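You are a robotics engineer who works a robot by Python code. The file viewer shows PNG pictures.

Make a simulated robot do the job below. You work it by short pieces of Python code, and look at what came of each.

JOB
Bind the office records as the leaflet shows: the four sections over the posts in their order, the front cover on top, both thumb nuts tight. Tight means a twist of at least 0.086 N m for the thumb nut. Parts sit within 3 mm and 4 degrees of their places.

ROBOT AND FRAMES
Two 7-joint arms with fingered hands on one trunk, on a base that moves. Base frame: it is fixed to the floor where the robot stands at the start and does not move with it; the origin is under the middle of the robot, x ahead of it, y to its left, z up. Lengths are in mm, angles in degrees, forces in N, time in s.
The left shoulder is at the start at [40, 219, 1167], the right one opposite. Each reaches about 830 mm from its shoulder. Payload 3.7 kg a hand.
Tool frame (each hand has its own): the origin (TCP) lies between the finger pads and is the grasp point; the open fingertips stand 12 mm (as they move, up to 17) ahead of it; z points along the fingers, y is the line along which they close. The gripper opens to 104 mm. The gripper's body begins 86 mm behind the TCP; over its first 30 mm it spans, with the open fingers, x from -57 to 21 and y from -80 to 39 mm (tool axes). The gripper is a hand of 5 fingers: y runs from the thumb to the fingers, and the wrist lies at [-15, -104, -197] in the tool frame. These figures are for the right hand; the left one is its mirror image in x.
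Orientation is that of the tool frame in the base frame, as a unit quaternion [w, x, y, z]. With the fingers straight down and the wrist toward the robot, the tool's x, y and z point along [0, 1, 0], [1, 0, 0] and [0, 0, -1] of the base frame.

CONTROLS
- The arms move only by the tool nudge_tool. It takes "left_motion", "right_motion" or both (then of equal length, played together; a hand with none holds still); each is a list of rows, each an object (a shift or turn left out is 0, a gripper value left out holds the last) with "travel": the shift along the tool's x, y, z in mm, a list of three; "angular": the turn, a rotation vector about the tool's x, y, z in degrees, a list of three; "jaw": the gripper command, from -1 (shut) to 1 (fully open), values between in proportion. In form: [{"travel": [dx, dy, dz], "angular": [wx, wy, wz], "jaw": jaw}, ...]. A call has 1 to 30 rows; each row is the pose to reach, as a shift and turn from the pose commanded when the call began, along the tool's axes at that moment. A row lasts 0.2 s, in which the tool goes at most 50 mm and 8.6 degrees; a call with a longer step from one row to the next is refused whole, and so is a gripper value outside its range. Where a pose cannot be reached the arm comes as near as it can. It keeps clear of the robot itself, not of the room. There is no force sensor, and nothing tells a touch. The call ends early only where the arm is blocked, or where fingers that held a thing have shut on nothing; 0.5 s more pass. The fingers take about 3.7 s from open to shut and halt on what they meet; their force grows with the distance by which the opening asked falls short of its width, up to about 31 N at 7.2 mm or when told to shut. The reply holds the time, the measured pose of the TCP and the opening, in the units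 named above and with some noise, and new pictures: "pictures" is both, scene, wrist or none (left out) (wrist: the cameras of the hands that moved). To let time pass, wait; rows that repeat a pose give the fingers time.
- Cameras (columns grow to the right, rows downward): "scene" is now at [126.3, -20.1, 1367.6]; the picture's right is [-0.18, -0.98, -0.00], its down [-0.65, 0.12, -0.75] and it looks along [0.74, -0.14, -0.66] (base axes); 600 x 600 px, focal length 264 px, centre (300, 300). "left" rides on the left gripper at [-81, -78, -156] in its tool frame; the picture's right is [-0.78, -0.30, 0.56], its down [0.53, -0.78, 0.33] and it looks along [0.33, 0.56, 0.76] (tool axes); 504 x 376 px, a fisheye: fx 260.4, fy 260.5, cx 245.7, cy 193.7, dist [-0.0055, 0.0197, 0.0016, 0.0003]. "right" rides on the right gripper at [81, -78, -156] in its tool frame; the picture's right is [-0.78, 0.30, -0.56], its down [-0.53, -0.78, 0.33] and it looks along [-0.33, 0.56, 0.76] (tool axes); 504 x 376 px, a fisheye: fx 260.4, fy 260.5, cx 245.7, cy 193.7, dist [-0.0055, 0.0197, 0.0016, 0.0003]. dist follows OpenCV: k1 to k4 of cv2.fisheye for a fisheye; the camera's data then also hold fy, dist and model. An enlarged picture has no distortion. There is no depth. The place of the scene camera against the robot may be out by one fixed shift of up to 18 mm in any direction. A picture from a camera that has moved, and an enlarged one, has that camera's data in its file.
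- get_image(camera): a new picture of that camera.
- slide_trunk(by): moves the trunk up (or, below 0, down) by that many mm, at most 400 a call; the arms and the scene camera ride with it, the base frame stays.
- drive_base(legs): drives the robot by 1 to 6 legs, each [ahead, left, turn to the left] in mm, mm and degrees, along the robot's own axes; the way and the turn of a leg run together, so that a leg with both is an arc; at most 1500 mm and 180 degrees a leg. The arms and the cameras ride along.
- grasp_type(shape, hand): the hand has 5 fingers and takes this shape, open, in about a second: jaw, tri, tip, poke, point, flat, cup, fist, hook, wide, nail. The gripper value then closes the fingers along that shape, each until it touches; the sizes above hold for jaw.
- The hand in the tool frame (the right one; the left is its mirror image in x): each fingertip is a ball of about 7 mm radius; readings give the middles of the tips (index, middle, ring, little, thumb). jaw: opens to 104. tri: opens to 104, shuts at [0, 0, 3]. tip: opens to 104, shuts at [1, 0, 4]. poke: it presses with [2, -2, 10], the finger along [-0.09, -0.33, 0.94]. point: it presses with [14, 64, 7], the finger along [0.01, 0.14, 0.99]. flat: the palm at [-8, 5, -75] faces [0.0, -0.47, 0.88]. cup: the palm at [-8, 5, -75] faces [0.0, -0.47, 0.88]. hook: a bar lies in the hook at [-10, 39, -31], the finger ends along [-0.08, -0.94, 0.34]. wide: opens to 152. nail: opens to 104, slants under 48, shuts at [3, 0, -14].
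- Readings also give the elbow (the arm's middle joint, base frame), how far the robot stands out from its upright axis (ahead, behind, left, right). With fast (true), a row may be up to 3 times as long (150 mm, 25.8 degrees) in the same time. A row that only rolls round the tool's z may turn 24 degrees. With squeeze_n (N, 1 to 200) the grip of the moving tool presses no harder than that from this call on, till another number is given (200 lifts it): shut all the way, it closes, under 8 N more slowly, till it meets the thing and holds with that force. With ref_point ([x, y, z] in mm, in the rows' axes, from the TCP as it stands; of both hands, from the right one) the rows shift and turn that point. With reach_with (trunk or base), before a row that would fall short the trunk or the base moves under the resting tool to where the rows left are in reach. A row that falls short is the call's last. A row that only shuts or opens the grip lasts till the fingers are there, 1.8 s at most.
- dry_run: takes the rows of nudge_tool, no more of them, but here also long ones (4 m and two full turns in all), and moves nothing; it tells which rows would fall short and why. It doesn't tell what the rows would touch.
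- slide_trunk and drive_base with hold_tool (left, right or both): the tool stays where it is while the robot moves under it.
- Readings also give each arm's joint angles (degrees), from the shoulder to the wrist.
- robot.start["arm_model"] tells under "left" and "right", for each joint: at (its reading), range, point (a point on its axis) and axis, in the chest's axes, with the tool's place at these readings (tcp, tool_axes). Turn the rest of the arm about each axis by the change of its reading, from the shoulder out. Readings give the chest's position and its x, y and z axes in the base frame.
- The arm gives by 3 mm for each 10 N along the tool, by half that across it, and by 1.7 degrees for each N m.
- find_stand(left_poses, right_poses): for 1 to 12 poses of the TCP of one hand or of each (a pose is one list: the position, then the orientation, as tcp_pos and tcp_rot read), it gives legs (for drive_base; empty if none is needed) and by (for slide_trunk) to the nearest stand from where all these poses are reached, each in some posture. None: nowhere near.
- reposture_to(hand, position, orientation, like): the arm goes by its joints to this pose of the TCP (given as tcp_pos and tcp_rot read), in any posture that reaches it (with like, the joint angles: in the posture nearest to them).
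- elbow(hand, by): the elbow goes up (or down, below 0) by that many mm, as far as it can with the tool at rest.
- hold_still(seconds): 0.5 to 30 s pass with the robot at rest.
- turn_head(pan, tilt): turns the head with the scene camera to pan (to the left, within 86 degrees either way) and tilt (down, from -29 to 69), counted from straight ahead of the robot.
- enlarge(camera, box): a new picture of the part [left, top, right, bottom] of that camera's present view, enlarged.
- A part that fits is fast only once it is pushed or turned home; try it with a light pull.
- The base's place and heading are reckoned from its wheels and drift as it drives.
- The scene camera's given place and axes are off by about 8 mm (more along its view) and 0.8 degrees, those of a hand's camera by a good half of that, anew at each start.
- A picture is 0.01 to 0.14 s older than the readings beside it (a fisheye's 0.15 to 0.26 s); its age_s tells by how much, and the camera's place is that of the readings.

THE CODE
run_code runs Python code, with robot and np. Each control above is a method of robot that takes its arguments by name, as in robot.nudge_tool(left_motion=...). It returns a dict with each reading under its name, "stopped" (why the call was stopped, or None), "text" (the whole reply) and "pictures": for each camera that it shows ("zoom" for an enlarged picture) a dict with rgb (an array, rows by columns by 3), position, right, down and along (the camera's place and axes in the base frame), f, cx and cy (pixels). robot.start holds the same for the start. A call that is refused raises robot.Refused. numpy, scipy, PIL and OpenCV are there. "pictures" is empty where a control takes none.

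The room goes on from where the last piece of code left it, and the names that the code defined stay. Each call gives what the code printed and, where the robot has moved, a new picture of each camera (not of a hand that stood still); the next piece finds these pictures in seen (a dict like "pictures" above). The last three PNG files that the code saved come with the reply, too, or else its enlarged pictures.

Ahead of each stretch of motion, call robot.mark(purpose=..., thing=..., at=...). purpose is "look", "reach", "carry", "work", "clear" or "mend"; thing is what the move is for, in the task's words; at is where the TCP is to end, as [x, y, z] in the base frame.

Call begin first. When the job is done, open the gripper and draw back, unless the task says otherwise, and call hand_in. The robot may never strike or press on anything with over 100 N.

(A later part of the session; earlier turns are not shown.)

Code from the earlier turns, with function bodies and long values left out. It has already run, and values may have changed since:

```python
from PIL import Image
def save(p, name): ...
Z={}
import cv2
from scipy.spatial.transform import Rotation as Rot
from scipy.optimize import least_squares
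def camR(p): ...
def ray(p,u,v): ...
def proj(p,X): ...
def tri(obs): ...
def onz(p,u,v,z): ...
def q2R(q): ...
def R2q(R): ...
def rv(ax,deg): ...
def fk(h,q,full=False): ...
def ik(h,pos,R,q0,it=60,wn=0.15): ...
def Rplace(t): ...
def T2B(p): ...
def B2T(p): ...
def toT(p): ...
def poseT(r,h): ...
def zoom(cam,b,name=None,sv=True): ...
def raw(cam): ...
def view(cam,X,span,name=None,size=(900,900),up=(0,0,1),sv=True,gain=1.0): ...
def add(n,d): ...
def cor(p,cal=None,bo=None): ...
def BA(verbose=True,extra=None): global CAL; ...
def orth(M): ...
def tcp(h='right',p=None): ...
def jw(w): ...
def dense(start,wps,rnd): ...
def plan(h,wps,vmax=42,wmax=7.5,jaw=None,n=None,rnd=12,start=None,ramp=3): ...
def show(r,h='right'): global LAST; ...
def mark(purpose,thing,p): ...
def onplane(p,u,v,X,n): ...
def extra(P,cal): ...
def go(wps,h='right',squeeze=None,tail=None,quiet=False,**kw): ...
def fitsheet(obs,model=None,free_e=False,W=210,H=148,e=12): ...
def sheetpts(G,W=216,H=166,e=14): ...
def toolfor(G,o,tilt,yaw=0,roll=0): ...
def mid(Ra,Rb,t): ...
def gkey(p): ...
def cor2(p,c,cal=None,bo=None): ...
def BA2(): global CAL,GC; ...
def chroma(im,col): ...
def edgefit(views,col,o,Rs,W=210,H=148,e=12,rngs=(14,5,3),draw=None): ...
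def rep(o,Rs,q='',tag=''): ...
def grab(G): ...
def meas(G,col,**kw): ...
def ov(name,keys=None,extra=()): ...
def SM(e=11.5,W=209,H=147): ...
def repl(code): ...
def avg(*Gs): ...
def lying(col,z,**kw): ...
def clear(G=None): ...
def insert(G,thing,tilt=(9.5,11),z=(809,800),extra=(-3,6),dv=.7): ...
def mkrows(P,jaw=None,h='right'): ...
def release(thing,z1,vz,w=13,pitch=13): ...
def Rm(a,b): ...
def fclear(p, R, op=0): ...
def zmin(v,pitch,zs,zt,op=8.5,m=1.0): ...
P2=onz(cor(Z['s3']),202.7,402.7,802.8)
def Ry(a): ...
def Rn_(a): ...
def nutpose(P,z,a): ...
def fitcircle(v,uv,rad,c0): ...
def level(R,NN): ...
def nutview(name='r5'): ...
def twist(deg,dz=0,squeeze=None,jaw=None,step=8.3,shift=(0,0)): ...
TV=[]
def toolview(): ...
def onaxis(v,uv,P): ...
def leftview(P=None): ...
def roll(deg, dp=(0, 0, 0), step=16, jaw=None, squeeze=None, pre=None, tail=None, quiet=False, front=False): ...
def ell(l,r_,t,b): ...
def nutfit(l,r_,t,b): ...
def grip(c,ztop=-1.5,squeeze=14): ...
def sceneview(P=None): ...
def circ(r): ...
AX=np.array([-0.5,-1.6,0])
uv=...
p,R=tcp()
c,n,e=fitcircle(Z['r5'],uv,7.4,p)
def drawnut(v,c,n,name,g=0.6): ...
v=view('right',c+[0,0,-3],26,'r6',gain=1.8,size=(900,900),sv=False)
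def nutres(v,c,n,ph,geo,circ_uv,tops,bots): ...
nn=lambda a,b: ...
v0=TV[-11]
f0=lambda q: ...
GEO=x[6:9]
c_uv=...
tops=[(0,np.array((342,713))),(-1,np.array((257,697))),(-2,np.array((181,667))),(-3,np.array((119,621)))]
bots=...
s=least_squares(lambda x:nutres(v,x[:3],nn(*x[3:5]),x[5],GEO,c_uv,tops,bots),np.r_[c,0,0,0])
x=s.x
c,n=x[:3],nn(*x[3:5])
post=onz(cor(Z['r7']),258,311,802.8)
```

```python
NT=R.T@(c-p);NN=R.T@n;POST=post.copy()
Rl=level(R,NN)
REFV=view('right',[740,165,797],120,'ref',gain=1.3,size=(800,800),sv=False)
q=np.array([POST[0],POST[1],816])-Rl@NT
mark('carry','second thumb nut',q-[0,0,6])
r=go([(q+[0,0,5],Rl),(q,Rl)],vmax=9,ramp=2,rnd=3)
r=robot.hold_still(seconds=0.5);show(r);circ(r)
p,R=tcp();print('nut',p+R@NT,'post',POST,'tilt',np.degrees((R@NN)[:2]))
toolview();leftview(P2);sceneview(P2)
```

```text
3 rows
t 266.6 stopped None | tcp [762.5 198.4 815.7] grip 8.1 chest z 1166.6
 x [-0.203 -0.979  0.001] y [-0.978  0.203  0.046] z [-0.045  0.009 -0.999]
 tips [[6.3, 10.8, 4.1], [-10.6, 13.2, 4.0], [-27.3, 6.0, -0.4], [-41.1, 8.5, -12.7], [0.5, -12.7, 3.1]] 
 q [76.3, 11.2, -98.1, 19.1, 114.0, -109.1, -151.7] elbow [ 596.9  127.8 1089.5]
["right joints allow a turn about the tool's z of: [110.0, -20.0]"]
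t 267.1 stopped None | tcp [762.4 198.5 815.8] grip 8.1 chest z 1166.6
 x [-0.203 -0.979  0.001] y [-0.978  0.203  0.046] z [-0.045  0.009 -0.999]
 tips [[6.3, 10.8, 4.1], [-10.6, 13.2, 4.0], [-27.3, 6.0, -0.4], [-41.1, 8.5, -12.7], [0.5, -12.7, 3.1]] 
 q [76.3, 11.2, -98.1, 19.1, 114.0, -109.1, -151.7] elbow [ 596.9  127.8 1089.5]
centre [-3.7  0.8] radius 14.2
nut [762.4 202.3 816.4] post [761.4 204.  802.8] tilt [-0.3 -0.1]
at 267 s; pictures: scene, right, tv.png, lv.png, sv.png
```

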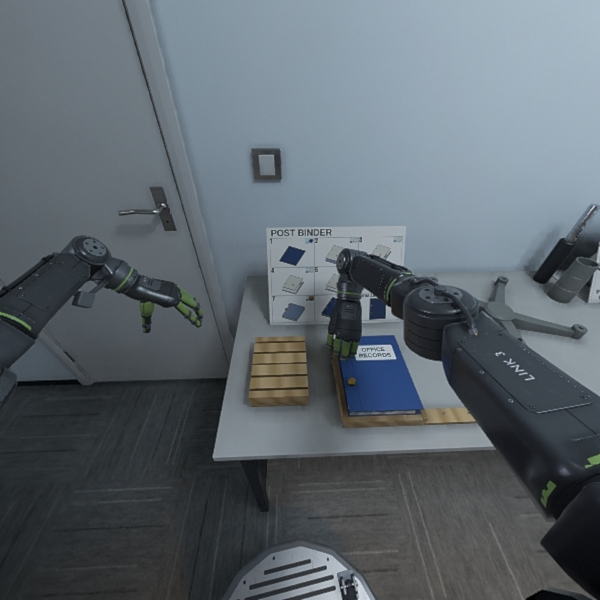

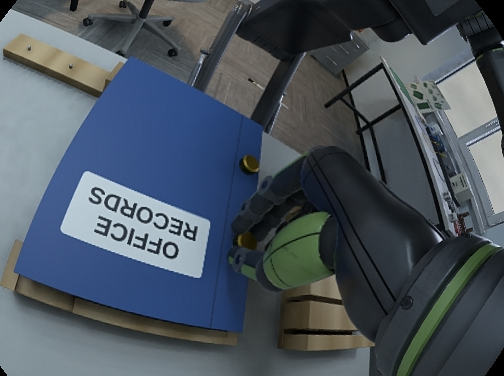

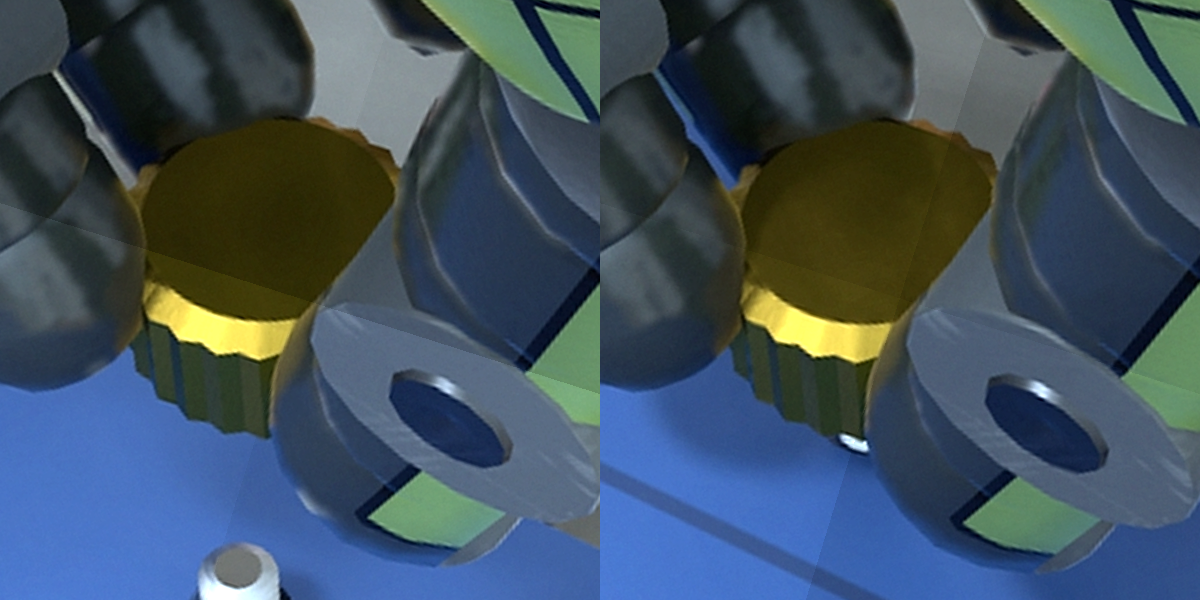

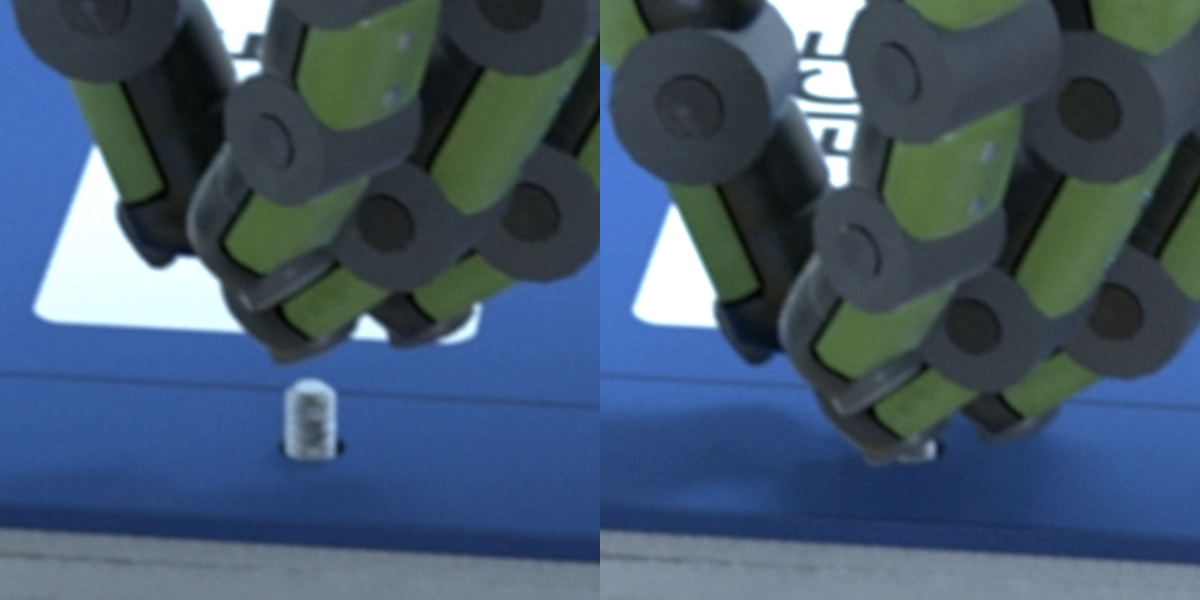

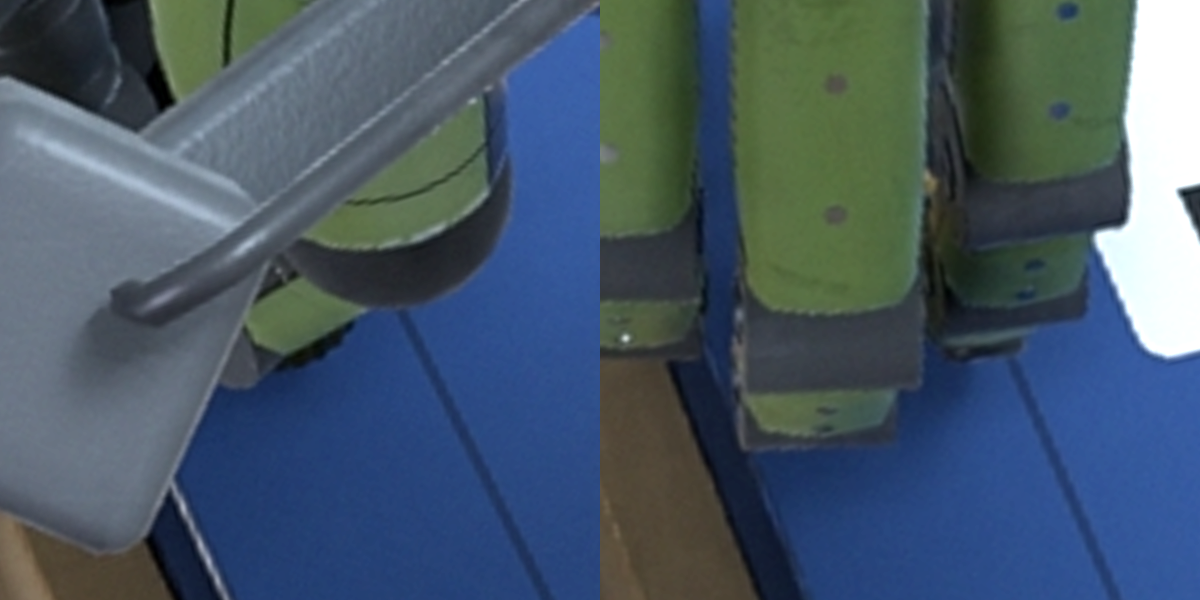

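```python
a=onz(cor(Z['r7']),258,430,797);b=onz(cor(TV[-1]),267,453,797);print(a,b)
print('nut px',proj(cor(TV[-1]),(p+R@NT)[None]), 'was', proj(cor(TV[-2]),c[None]))
d=cor(TV[-1])['along'].copy();d[2]=0;d/=np.linalg.norm(d);print(d,a+2.5*d,b+2.5*d)
```

```text
[763.4 200.9 797. ] [763.1 199.2 797. ]
nut px [[270.1 217.7]] was [[270.1 217.7]]
[-0.5  0.8  0. ] [762. 203. 797.] [761.7 201.3 797. ]
at 267 s; pictures: none, as the robot has not moved
```

```python
p,R=tcp()
r=robot.nudge_tool(right_motion=mkrows([(p+[-1.1,-0.1,-1.5],R),(p+[-1.1,-0.1,-4],R),(p+[-1.1,-0.1,-5.8],R)]));show(r);circ(r)
p,R=tcp();print('nut',p+R@NT,'tilt',np.degrees((R@NN)[:2]))
toolview()
```

```text
t 268.0 stopped None | tcp [762.6 198.9 810.6] grip 8.3 chest z 1166.7
 x [-0.204 -0.979  0.001] y [-0.978  0.204  0.048] z [-0.047  0.009 -0.999]
 tips [[6.2, 8.7, 4.3], [-10.6, 11.4, 4.1], [-27.3, 6.0, -0.4], [-41.1, 8.5, -12.7], [-0.4, -13.7, 2.6]] 
 q [75.9, 11.4, -97.9, 19.5, 113.8, -108.7, -151.6] elbow [ 600.2  127.1 1086.4]
["right joints allow a turn about the tool's z of: [110.0, -20.0]"]
centre [-3.9 -0.5] radius 13.7
nut [762.5 202.6 811.1] tilt [-0.2 -0.1]
at 268 s; pictures: scene, right, tv.png
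```

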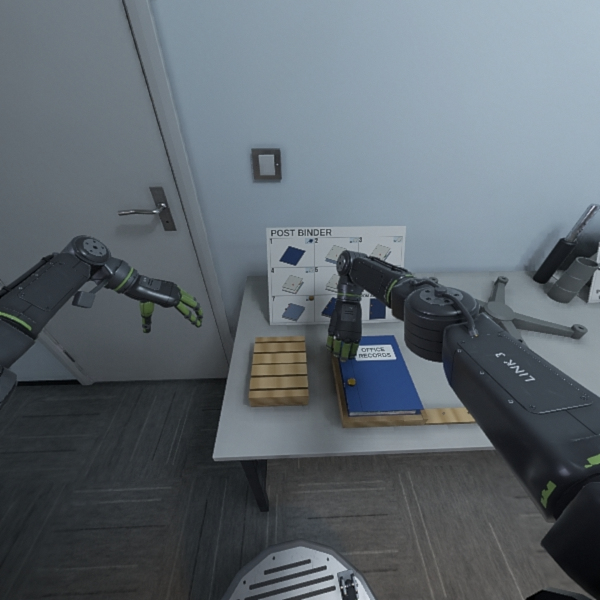

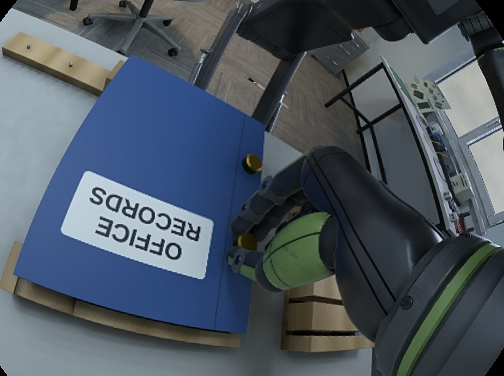

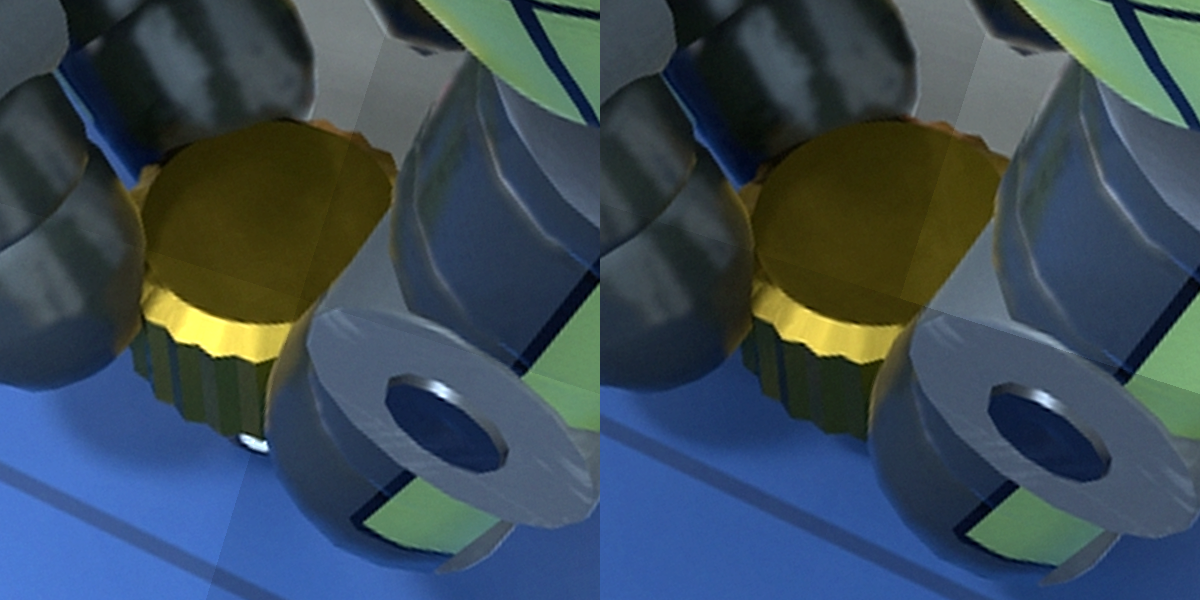

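```python
mark('work','second thumb nut',[POST[0],POST[1],810])
def vturn(deg,dp=(0,0,0),step=8.3,dry=False,squeeze=None,Rend=None):
    p,R=tcp();n=1
    prof=lambda n: np.minimum(1,np.minimum(np.arange(1,n+1),np.arange(n,0,-1))/2)
    while prof(n).sum()*step<abs(deg): n+=1
    s=np.cumsum(prof(n));s/=s[-1];rows=[]
    lv=np.zeros(3) if Rend is None else Rot.from_matrix(R.T@level(R,np.array([0,0,-1.]))).as_rotvec()
    for i,t in enumerate(s):
        k=min(1,(i+1)/2)
        Rq=rv([0,0,1],-deg*t)@R@Rot.from_rotvec(lv*t).as_matrix()
        rows.append({'travel':[float(x) for x in R.T@np.array(dp,float)*k],'angular':[float(x) for x in np.degrees(Rot.from_matrix(R.T@Rq).as_rotvec())]})
    a={'right_motion':rows,'ref_point':[float(x) for x in AX]}
    if dry: print(n,robot.dry_run(**a)['text'][:300]);return
    if squeeze: a['squeeze_n']=squeeze
    r=robot.nudge_tool(**a);show(r);p,R=tcp();print('yaw %.1f'%np.degrees(np.arctan2(R[1,1],R[0,1])),'axis (nominal mount)',p+R@(AX+[1.8,.9,.7]));return r
AX=np.array([-3.6,-0.4,0])
print(p+R@(AX+[1.8,.9,.7]))
r=vturn(125,(0.5,0,-1.0),squeeze=12);circ(r);toolview();leftview(P2);sceneview(P2)
```

```text
[762.4 200.7 809.9]
t 271.9 stopped None | tcp [758.3 201.7 810.2] grip 7.7 chest z 1165.8
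 x [-0.683  0.731 -0.001] y [0.73  0.682 0.045] z [ 0.034  0.03  -0.999]
 tips [[6.1, 8.5, 2.8], [-10.5, 12.7, 3.4], [-27.3, 6.0, -0.4], [-41.1, 8.5, -12.7], [-1.1, -13.5, 3.7]] 
 q [86.1, 53.9, -115.8, 99.0, 62.8, -24.0, 27.7] elbow [ 521.   -88.  1146.3]
["right joints allow a turn about the tool's z of: [170.0, 0.0]"]
yaw 43.1 axis (nominal mount) [759.9 200.7 809.5]
centre [-4.9 -0.1] radius 14.0
at 272 s; pictures: scene, right, tv.png, lv.png, sv.png
```

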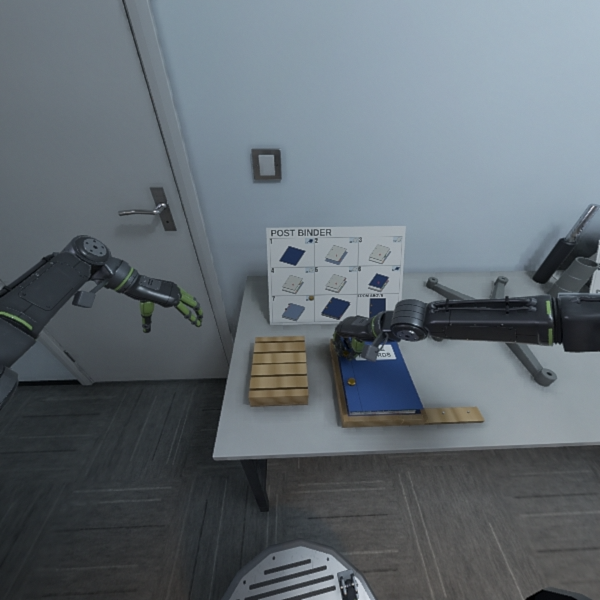

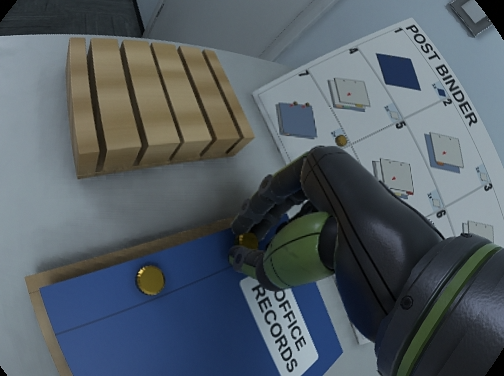

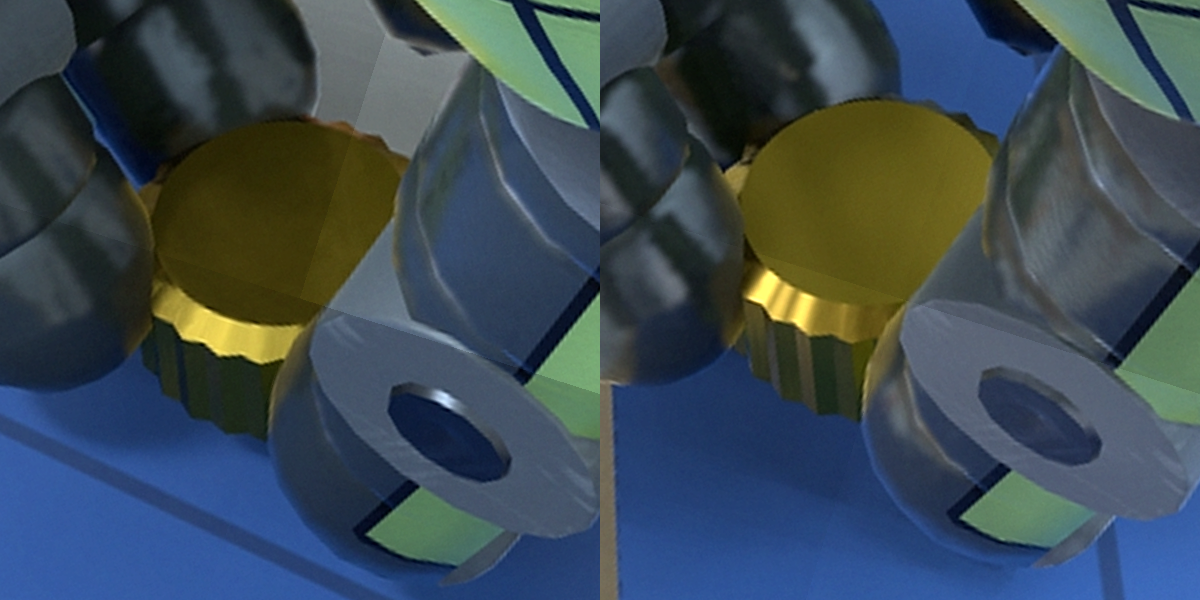

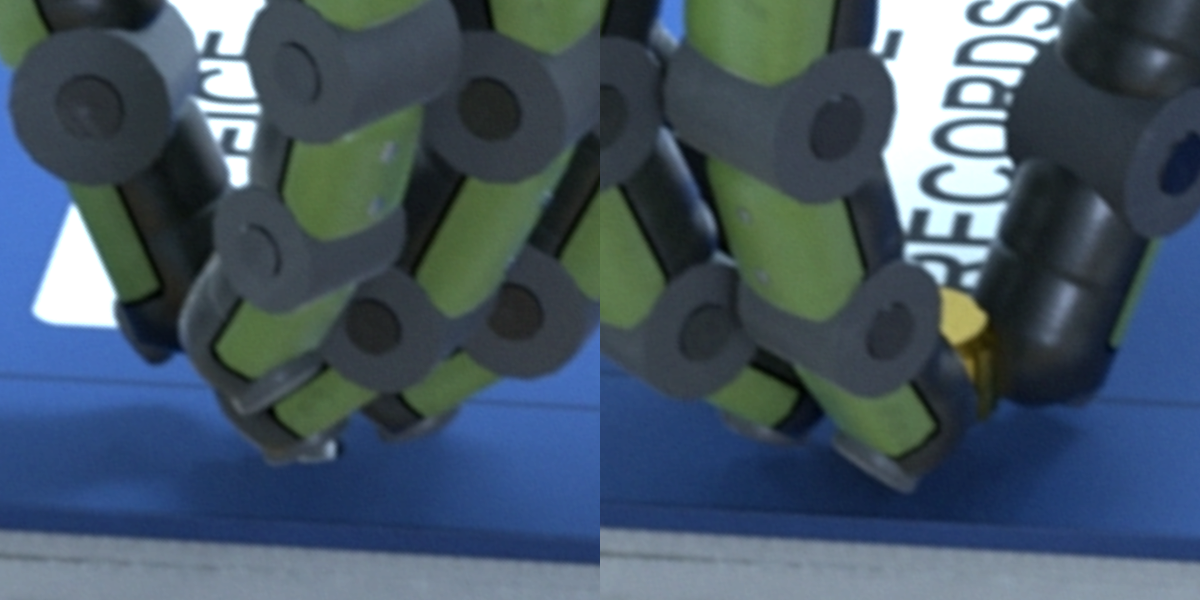

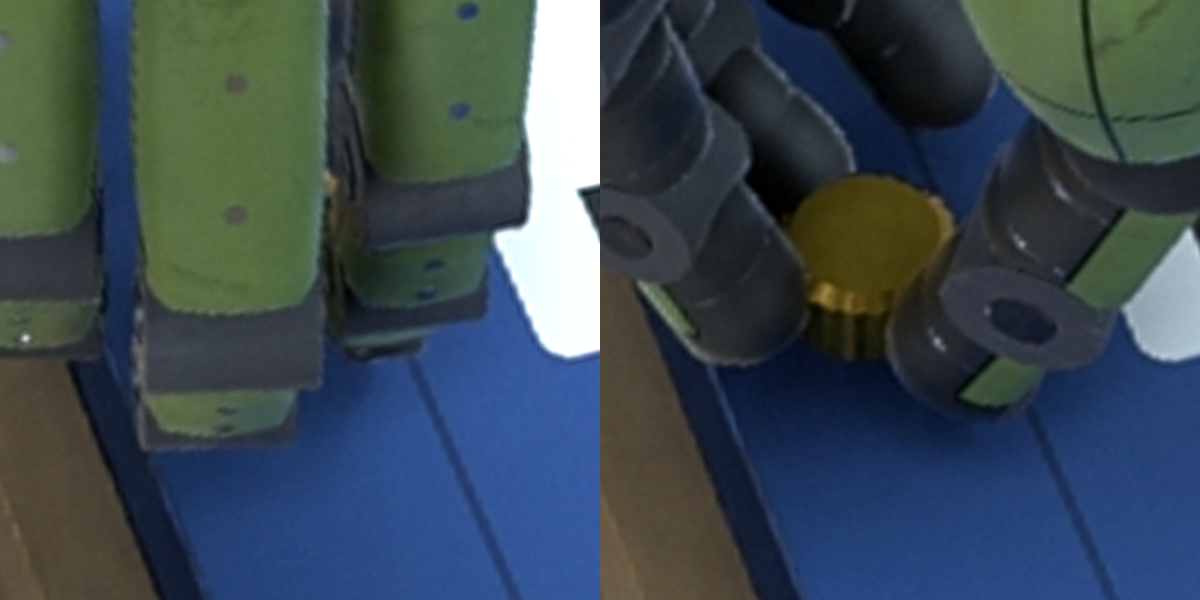

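```python
AX=np.array([-4.0,-0.2,0])
for d in (120,130,140): vturn(d,(0,0,-0.2),dry=True,Rend=True)
```

```text
16 every row is in reach
right fingertips at the last pose, as now bent (base frame): [[772.0, -201.0, 805.0], [756.0, -200.0, 804.0], [741.0, -189.0, 808.0], [726.0, -187.0, 820.0], [771.0, -177.0, 805.0]]
17 every row is in reach
right fingertips at the last pose, as now bent (base frame): [[770.0, -202.0, 805.0], [754.0, -198.0, 804.0], [742.0, -185.0, 808.0], [727.0, -180.0, 820.0], [773.0, -179.0, 805.0]]
18 every row is in reach
right fingertips at the last pose, as now bent (base frame): [[768.0, -202.0, 805.0], [752.0, -196.0, 804.0], [743.0, -181.0, 808.0], [729.0, -174.0, 820.0], [775.0, -180.0, 805.0]]
at 272 s; pictures: scene
```

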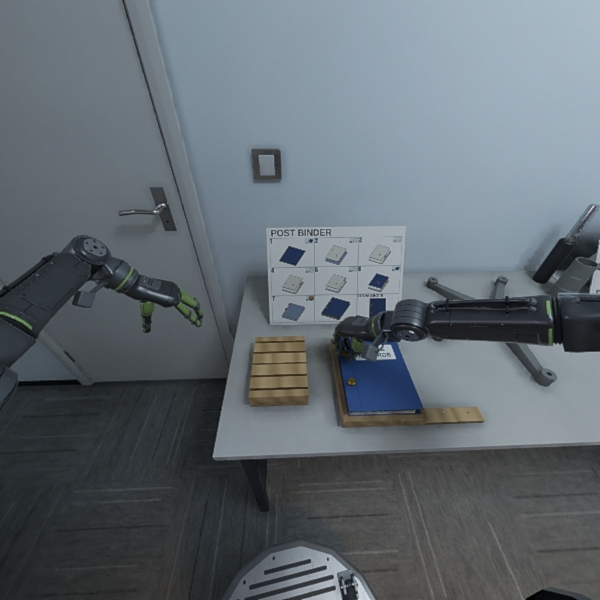

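```python
r=vturn(135,(0,0,-0.2),Rend=True);circ(r);toolview();leftview(P2);sceneview(P2)
```

```text
t 275.8 stopped None | tcp [762.7 200.7 808.9] grip 7.2 chest z 1167.2
 x [ 0.999 -0.033 -0.004] y [-0.033 -0.999  0.002] z [-0.004 -0.002 -1.   ]
 tips [[6.1, 8.5, 2.8], [-10.7, 12.6, 2.8], [-27.3, 6.0, -0.4], [-41.1, 8.5, -12.7], [0.8, -12.7, 2.4]] 
 q [66.7, 21.7, -81.3, 71.5, 49.6, -114.6, 146.2] elbow [ 575.5   67.2 1050.1]
["right joints allow a turn about the tool's z of: [40.0, -130.0]"]
yaw -91.9 axis (nominal mount) [760.5 200.  808.2]
centre [-4.9 -0. ] radius 13.9
at 276 s; pictures: scene, right, tv.png, lv.png, sv.png
```

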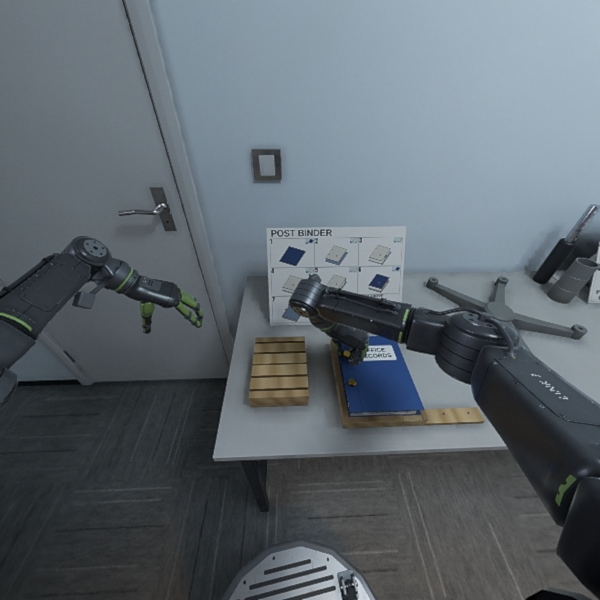

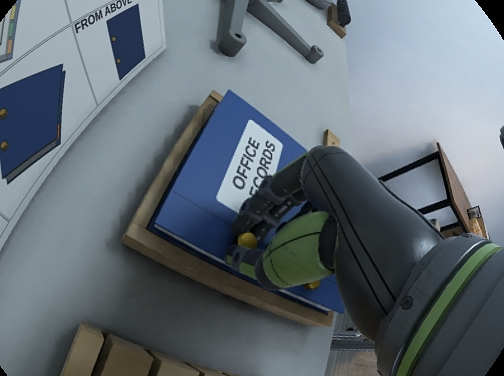

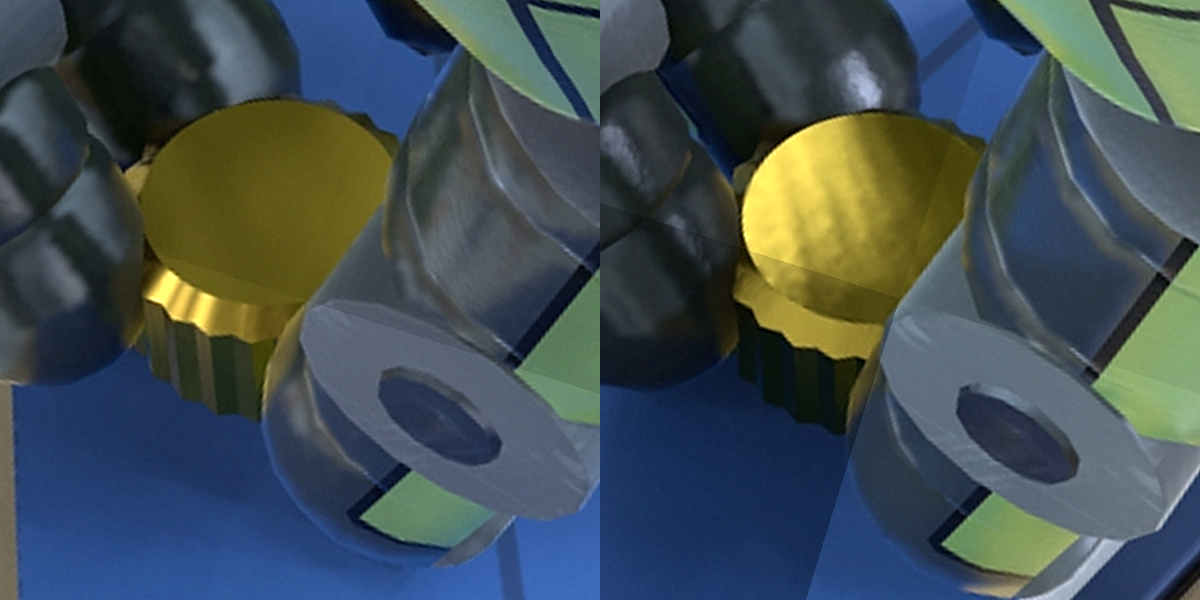

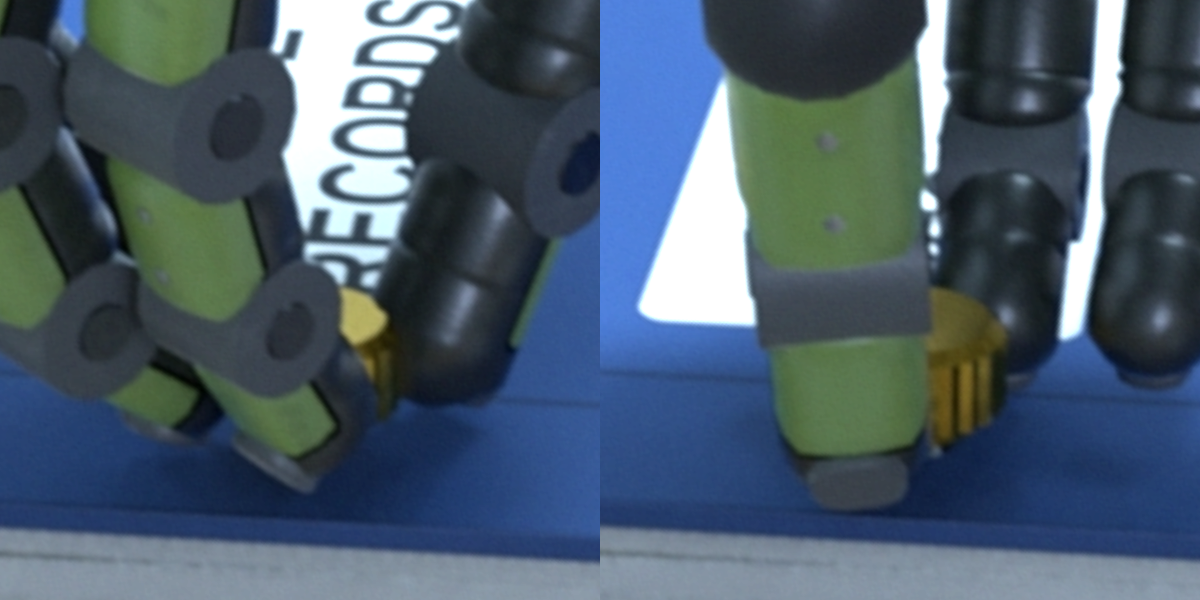

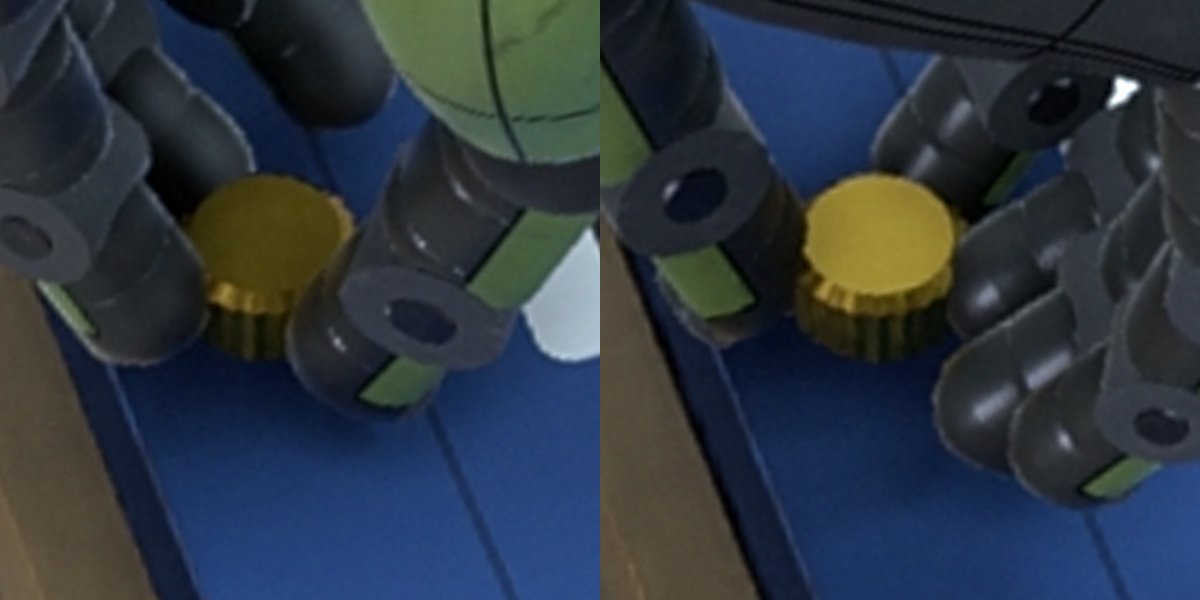

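```python
TURNED=260
AX0=np.array([-1.2,-1.3,0]);AX=AX0.copy();NG=np.array([-0.3,-1.3,0])
r=roll(-260,(-3.2,-0.8,1.5),front=True,pre=[jw(30)])
toolview();leftview(P2)
```

```text
t 281.7 stopped None | tcp [761.3 202.4 808.8] grip 29.3 chest z 1166.2
 x [-0.205 -0.979 -0.003] y [-0.979  0.205  0.006] z [-0.005  0.004 -1.   ]
 tips [[5.6, 21.7, 3.8], [-10.9, 22.3, 4.2], [-27.3, 23.4, -0.2], [-41.8, 24.3, -11.8], [-0.2, -23.3, 2.4]] 
 q [76.9, 15.5, -99.3, 29.3, 115.3, -104.1, -146.9] elbow [ 596.5  105.4 1093.8]
["right joints allow a turn about the tool's z of: [110.0, -30.0]"]
yaw 168.2 axis (nominal mount) [761.6 201.8 808.1]
at 282 s; pictures: scene, right, tv.png, lv.png
```

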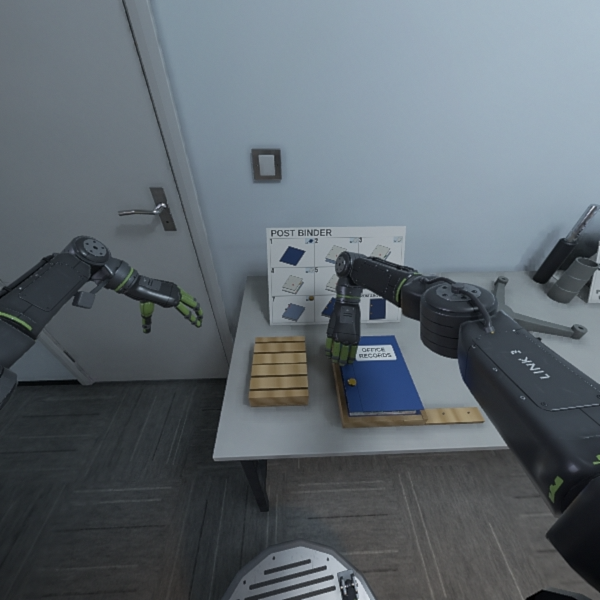

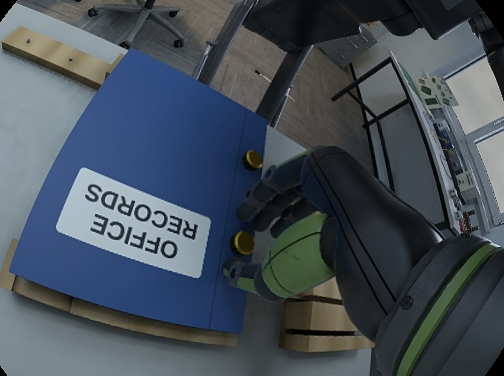

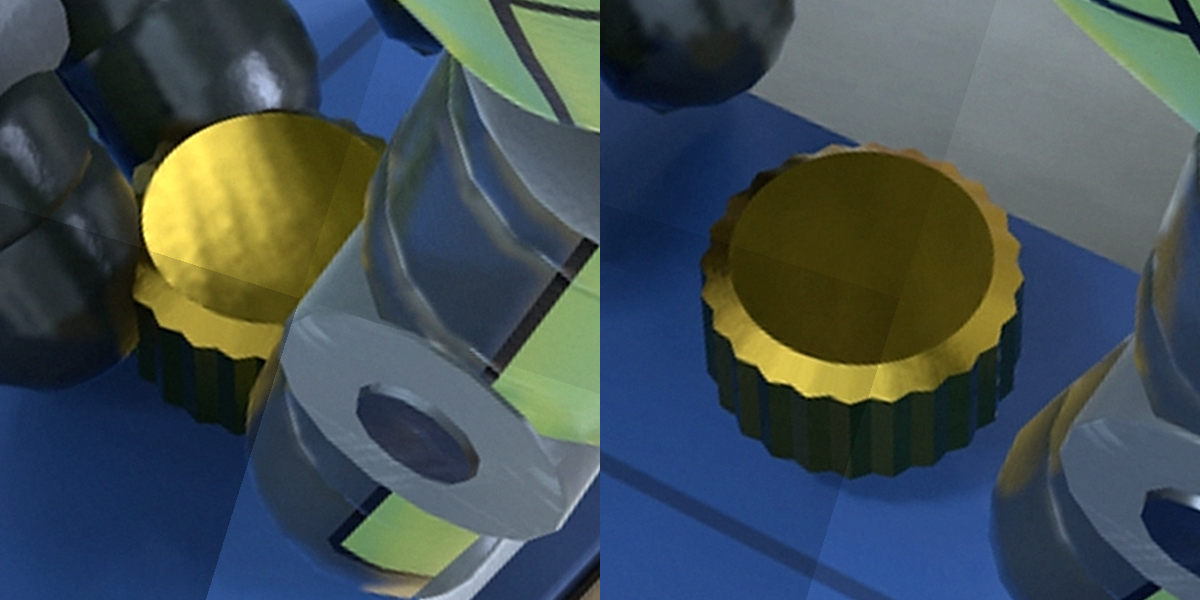

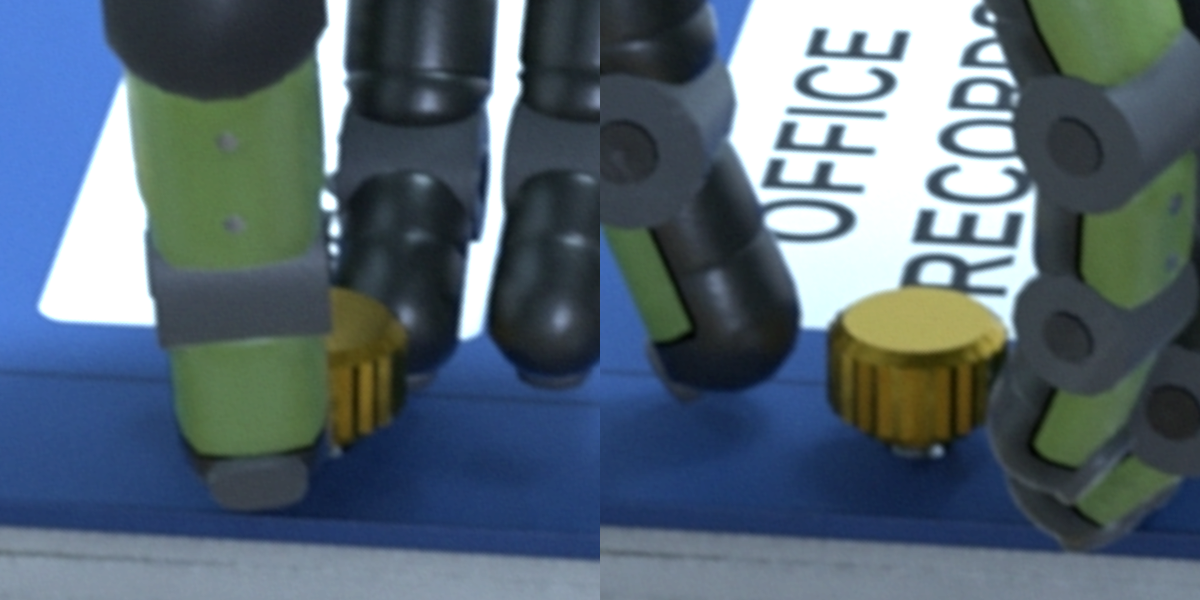

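```python
c=nutfit(130,394,151,364)
r=grip(c,809.5-c[2],14);AX=circ(r);toolview()
def dryroll(deg):
    rows=[{'angular':[0,0,float(a)]} for a in np.linspace(0,deg,26)[1:]]
    return robot.dry_run(right_motion=rows)['text'].split('\n')[0]
print(dryroll(278))
```

```text
[763.  202.4 811.3] [-0.4 -1.6 -2.5] tilt [0.5 0.3] 0.0
t 284.0 stopped None | tcp [760.6 201.2 809.4] grip 7.6 chest z 1166.2
 x [-0.205 -0.979 -0.002] y [-0.979  0.205  0.006] z [-0.005  0.004 -1.   ]
 tips [[5.7, 10.0, 5.6], [-10.7, 9.2, 4.3], [-27.2, 3.1, -0.1], [-42.7, 4.8, -11.7], [-0.6, -14.9, 1.9]] 
 q [76.9, 15.8, -99.3, 29.8, 115.3, -104.0, -146.7] elbow [ 597.4  102.2 1093.8]
["right joints allow a turn about the tool's z of: [110.0, -30.0]"]
centre [-2.  -1.3] radius 13.7
every row is in reach
at 284 s; pictures: scene, right, tv.png
```

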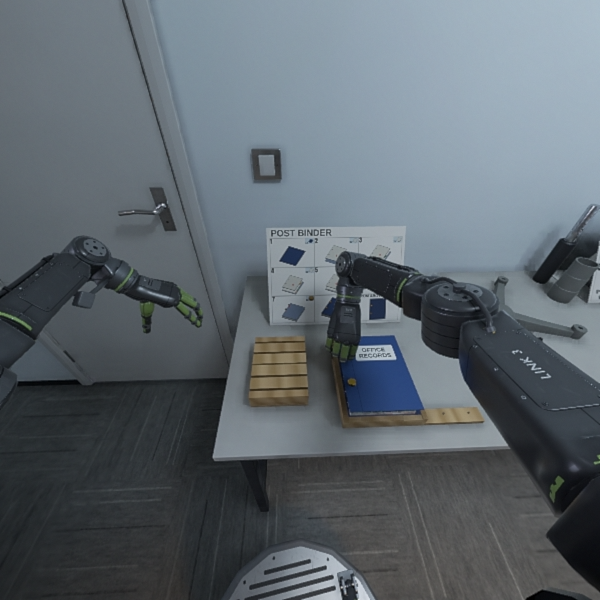

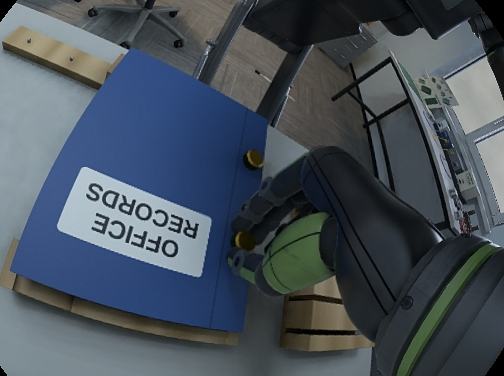

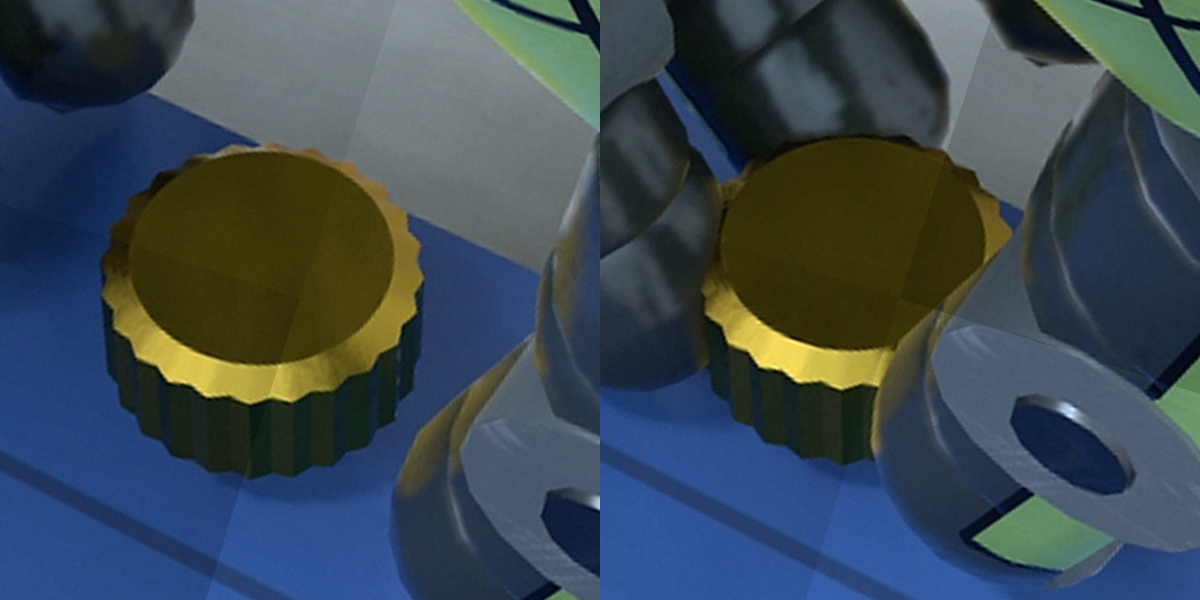

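```python
AX=np.array([-1.7,-1.3,0])
r=roll(277,(0,0,-0.4),step=11);TURNED+=277;circ(r);toolview();leftview(P2)
```

```text
t 289.9 stopped None | tcp [761.3 202.4 809.4] grip 7.9 chest z 1167.6
 x [ 0.946 -0.325 -0.005] y [-0.325 -0.946  0.001] z [-0.005  0.001 -1.   ]
 tips [[6.5, 9.3, 4.0], [-10.7, 9.2, 4.3], [-27.2, 3.1, -0.1], [-42.7, 4.8, -11.7], [-0.1, -14.3, 1.7]] 
 q [69.1, 18.5, -82.9, 62.1, 59.4, -115.9, 158.7] elbow [ 583.8   86.5 1059.9]
["right joints allow a turn about the tool's z of: [20.0, -150.0]"]
yaw -109.0 axis (nominal mount) [761.5 202.7 808.7]
centre [-2. -1.] radius 13.4
at 290 s; pictures: scene, right, tv.png, lv.png
```

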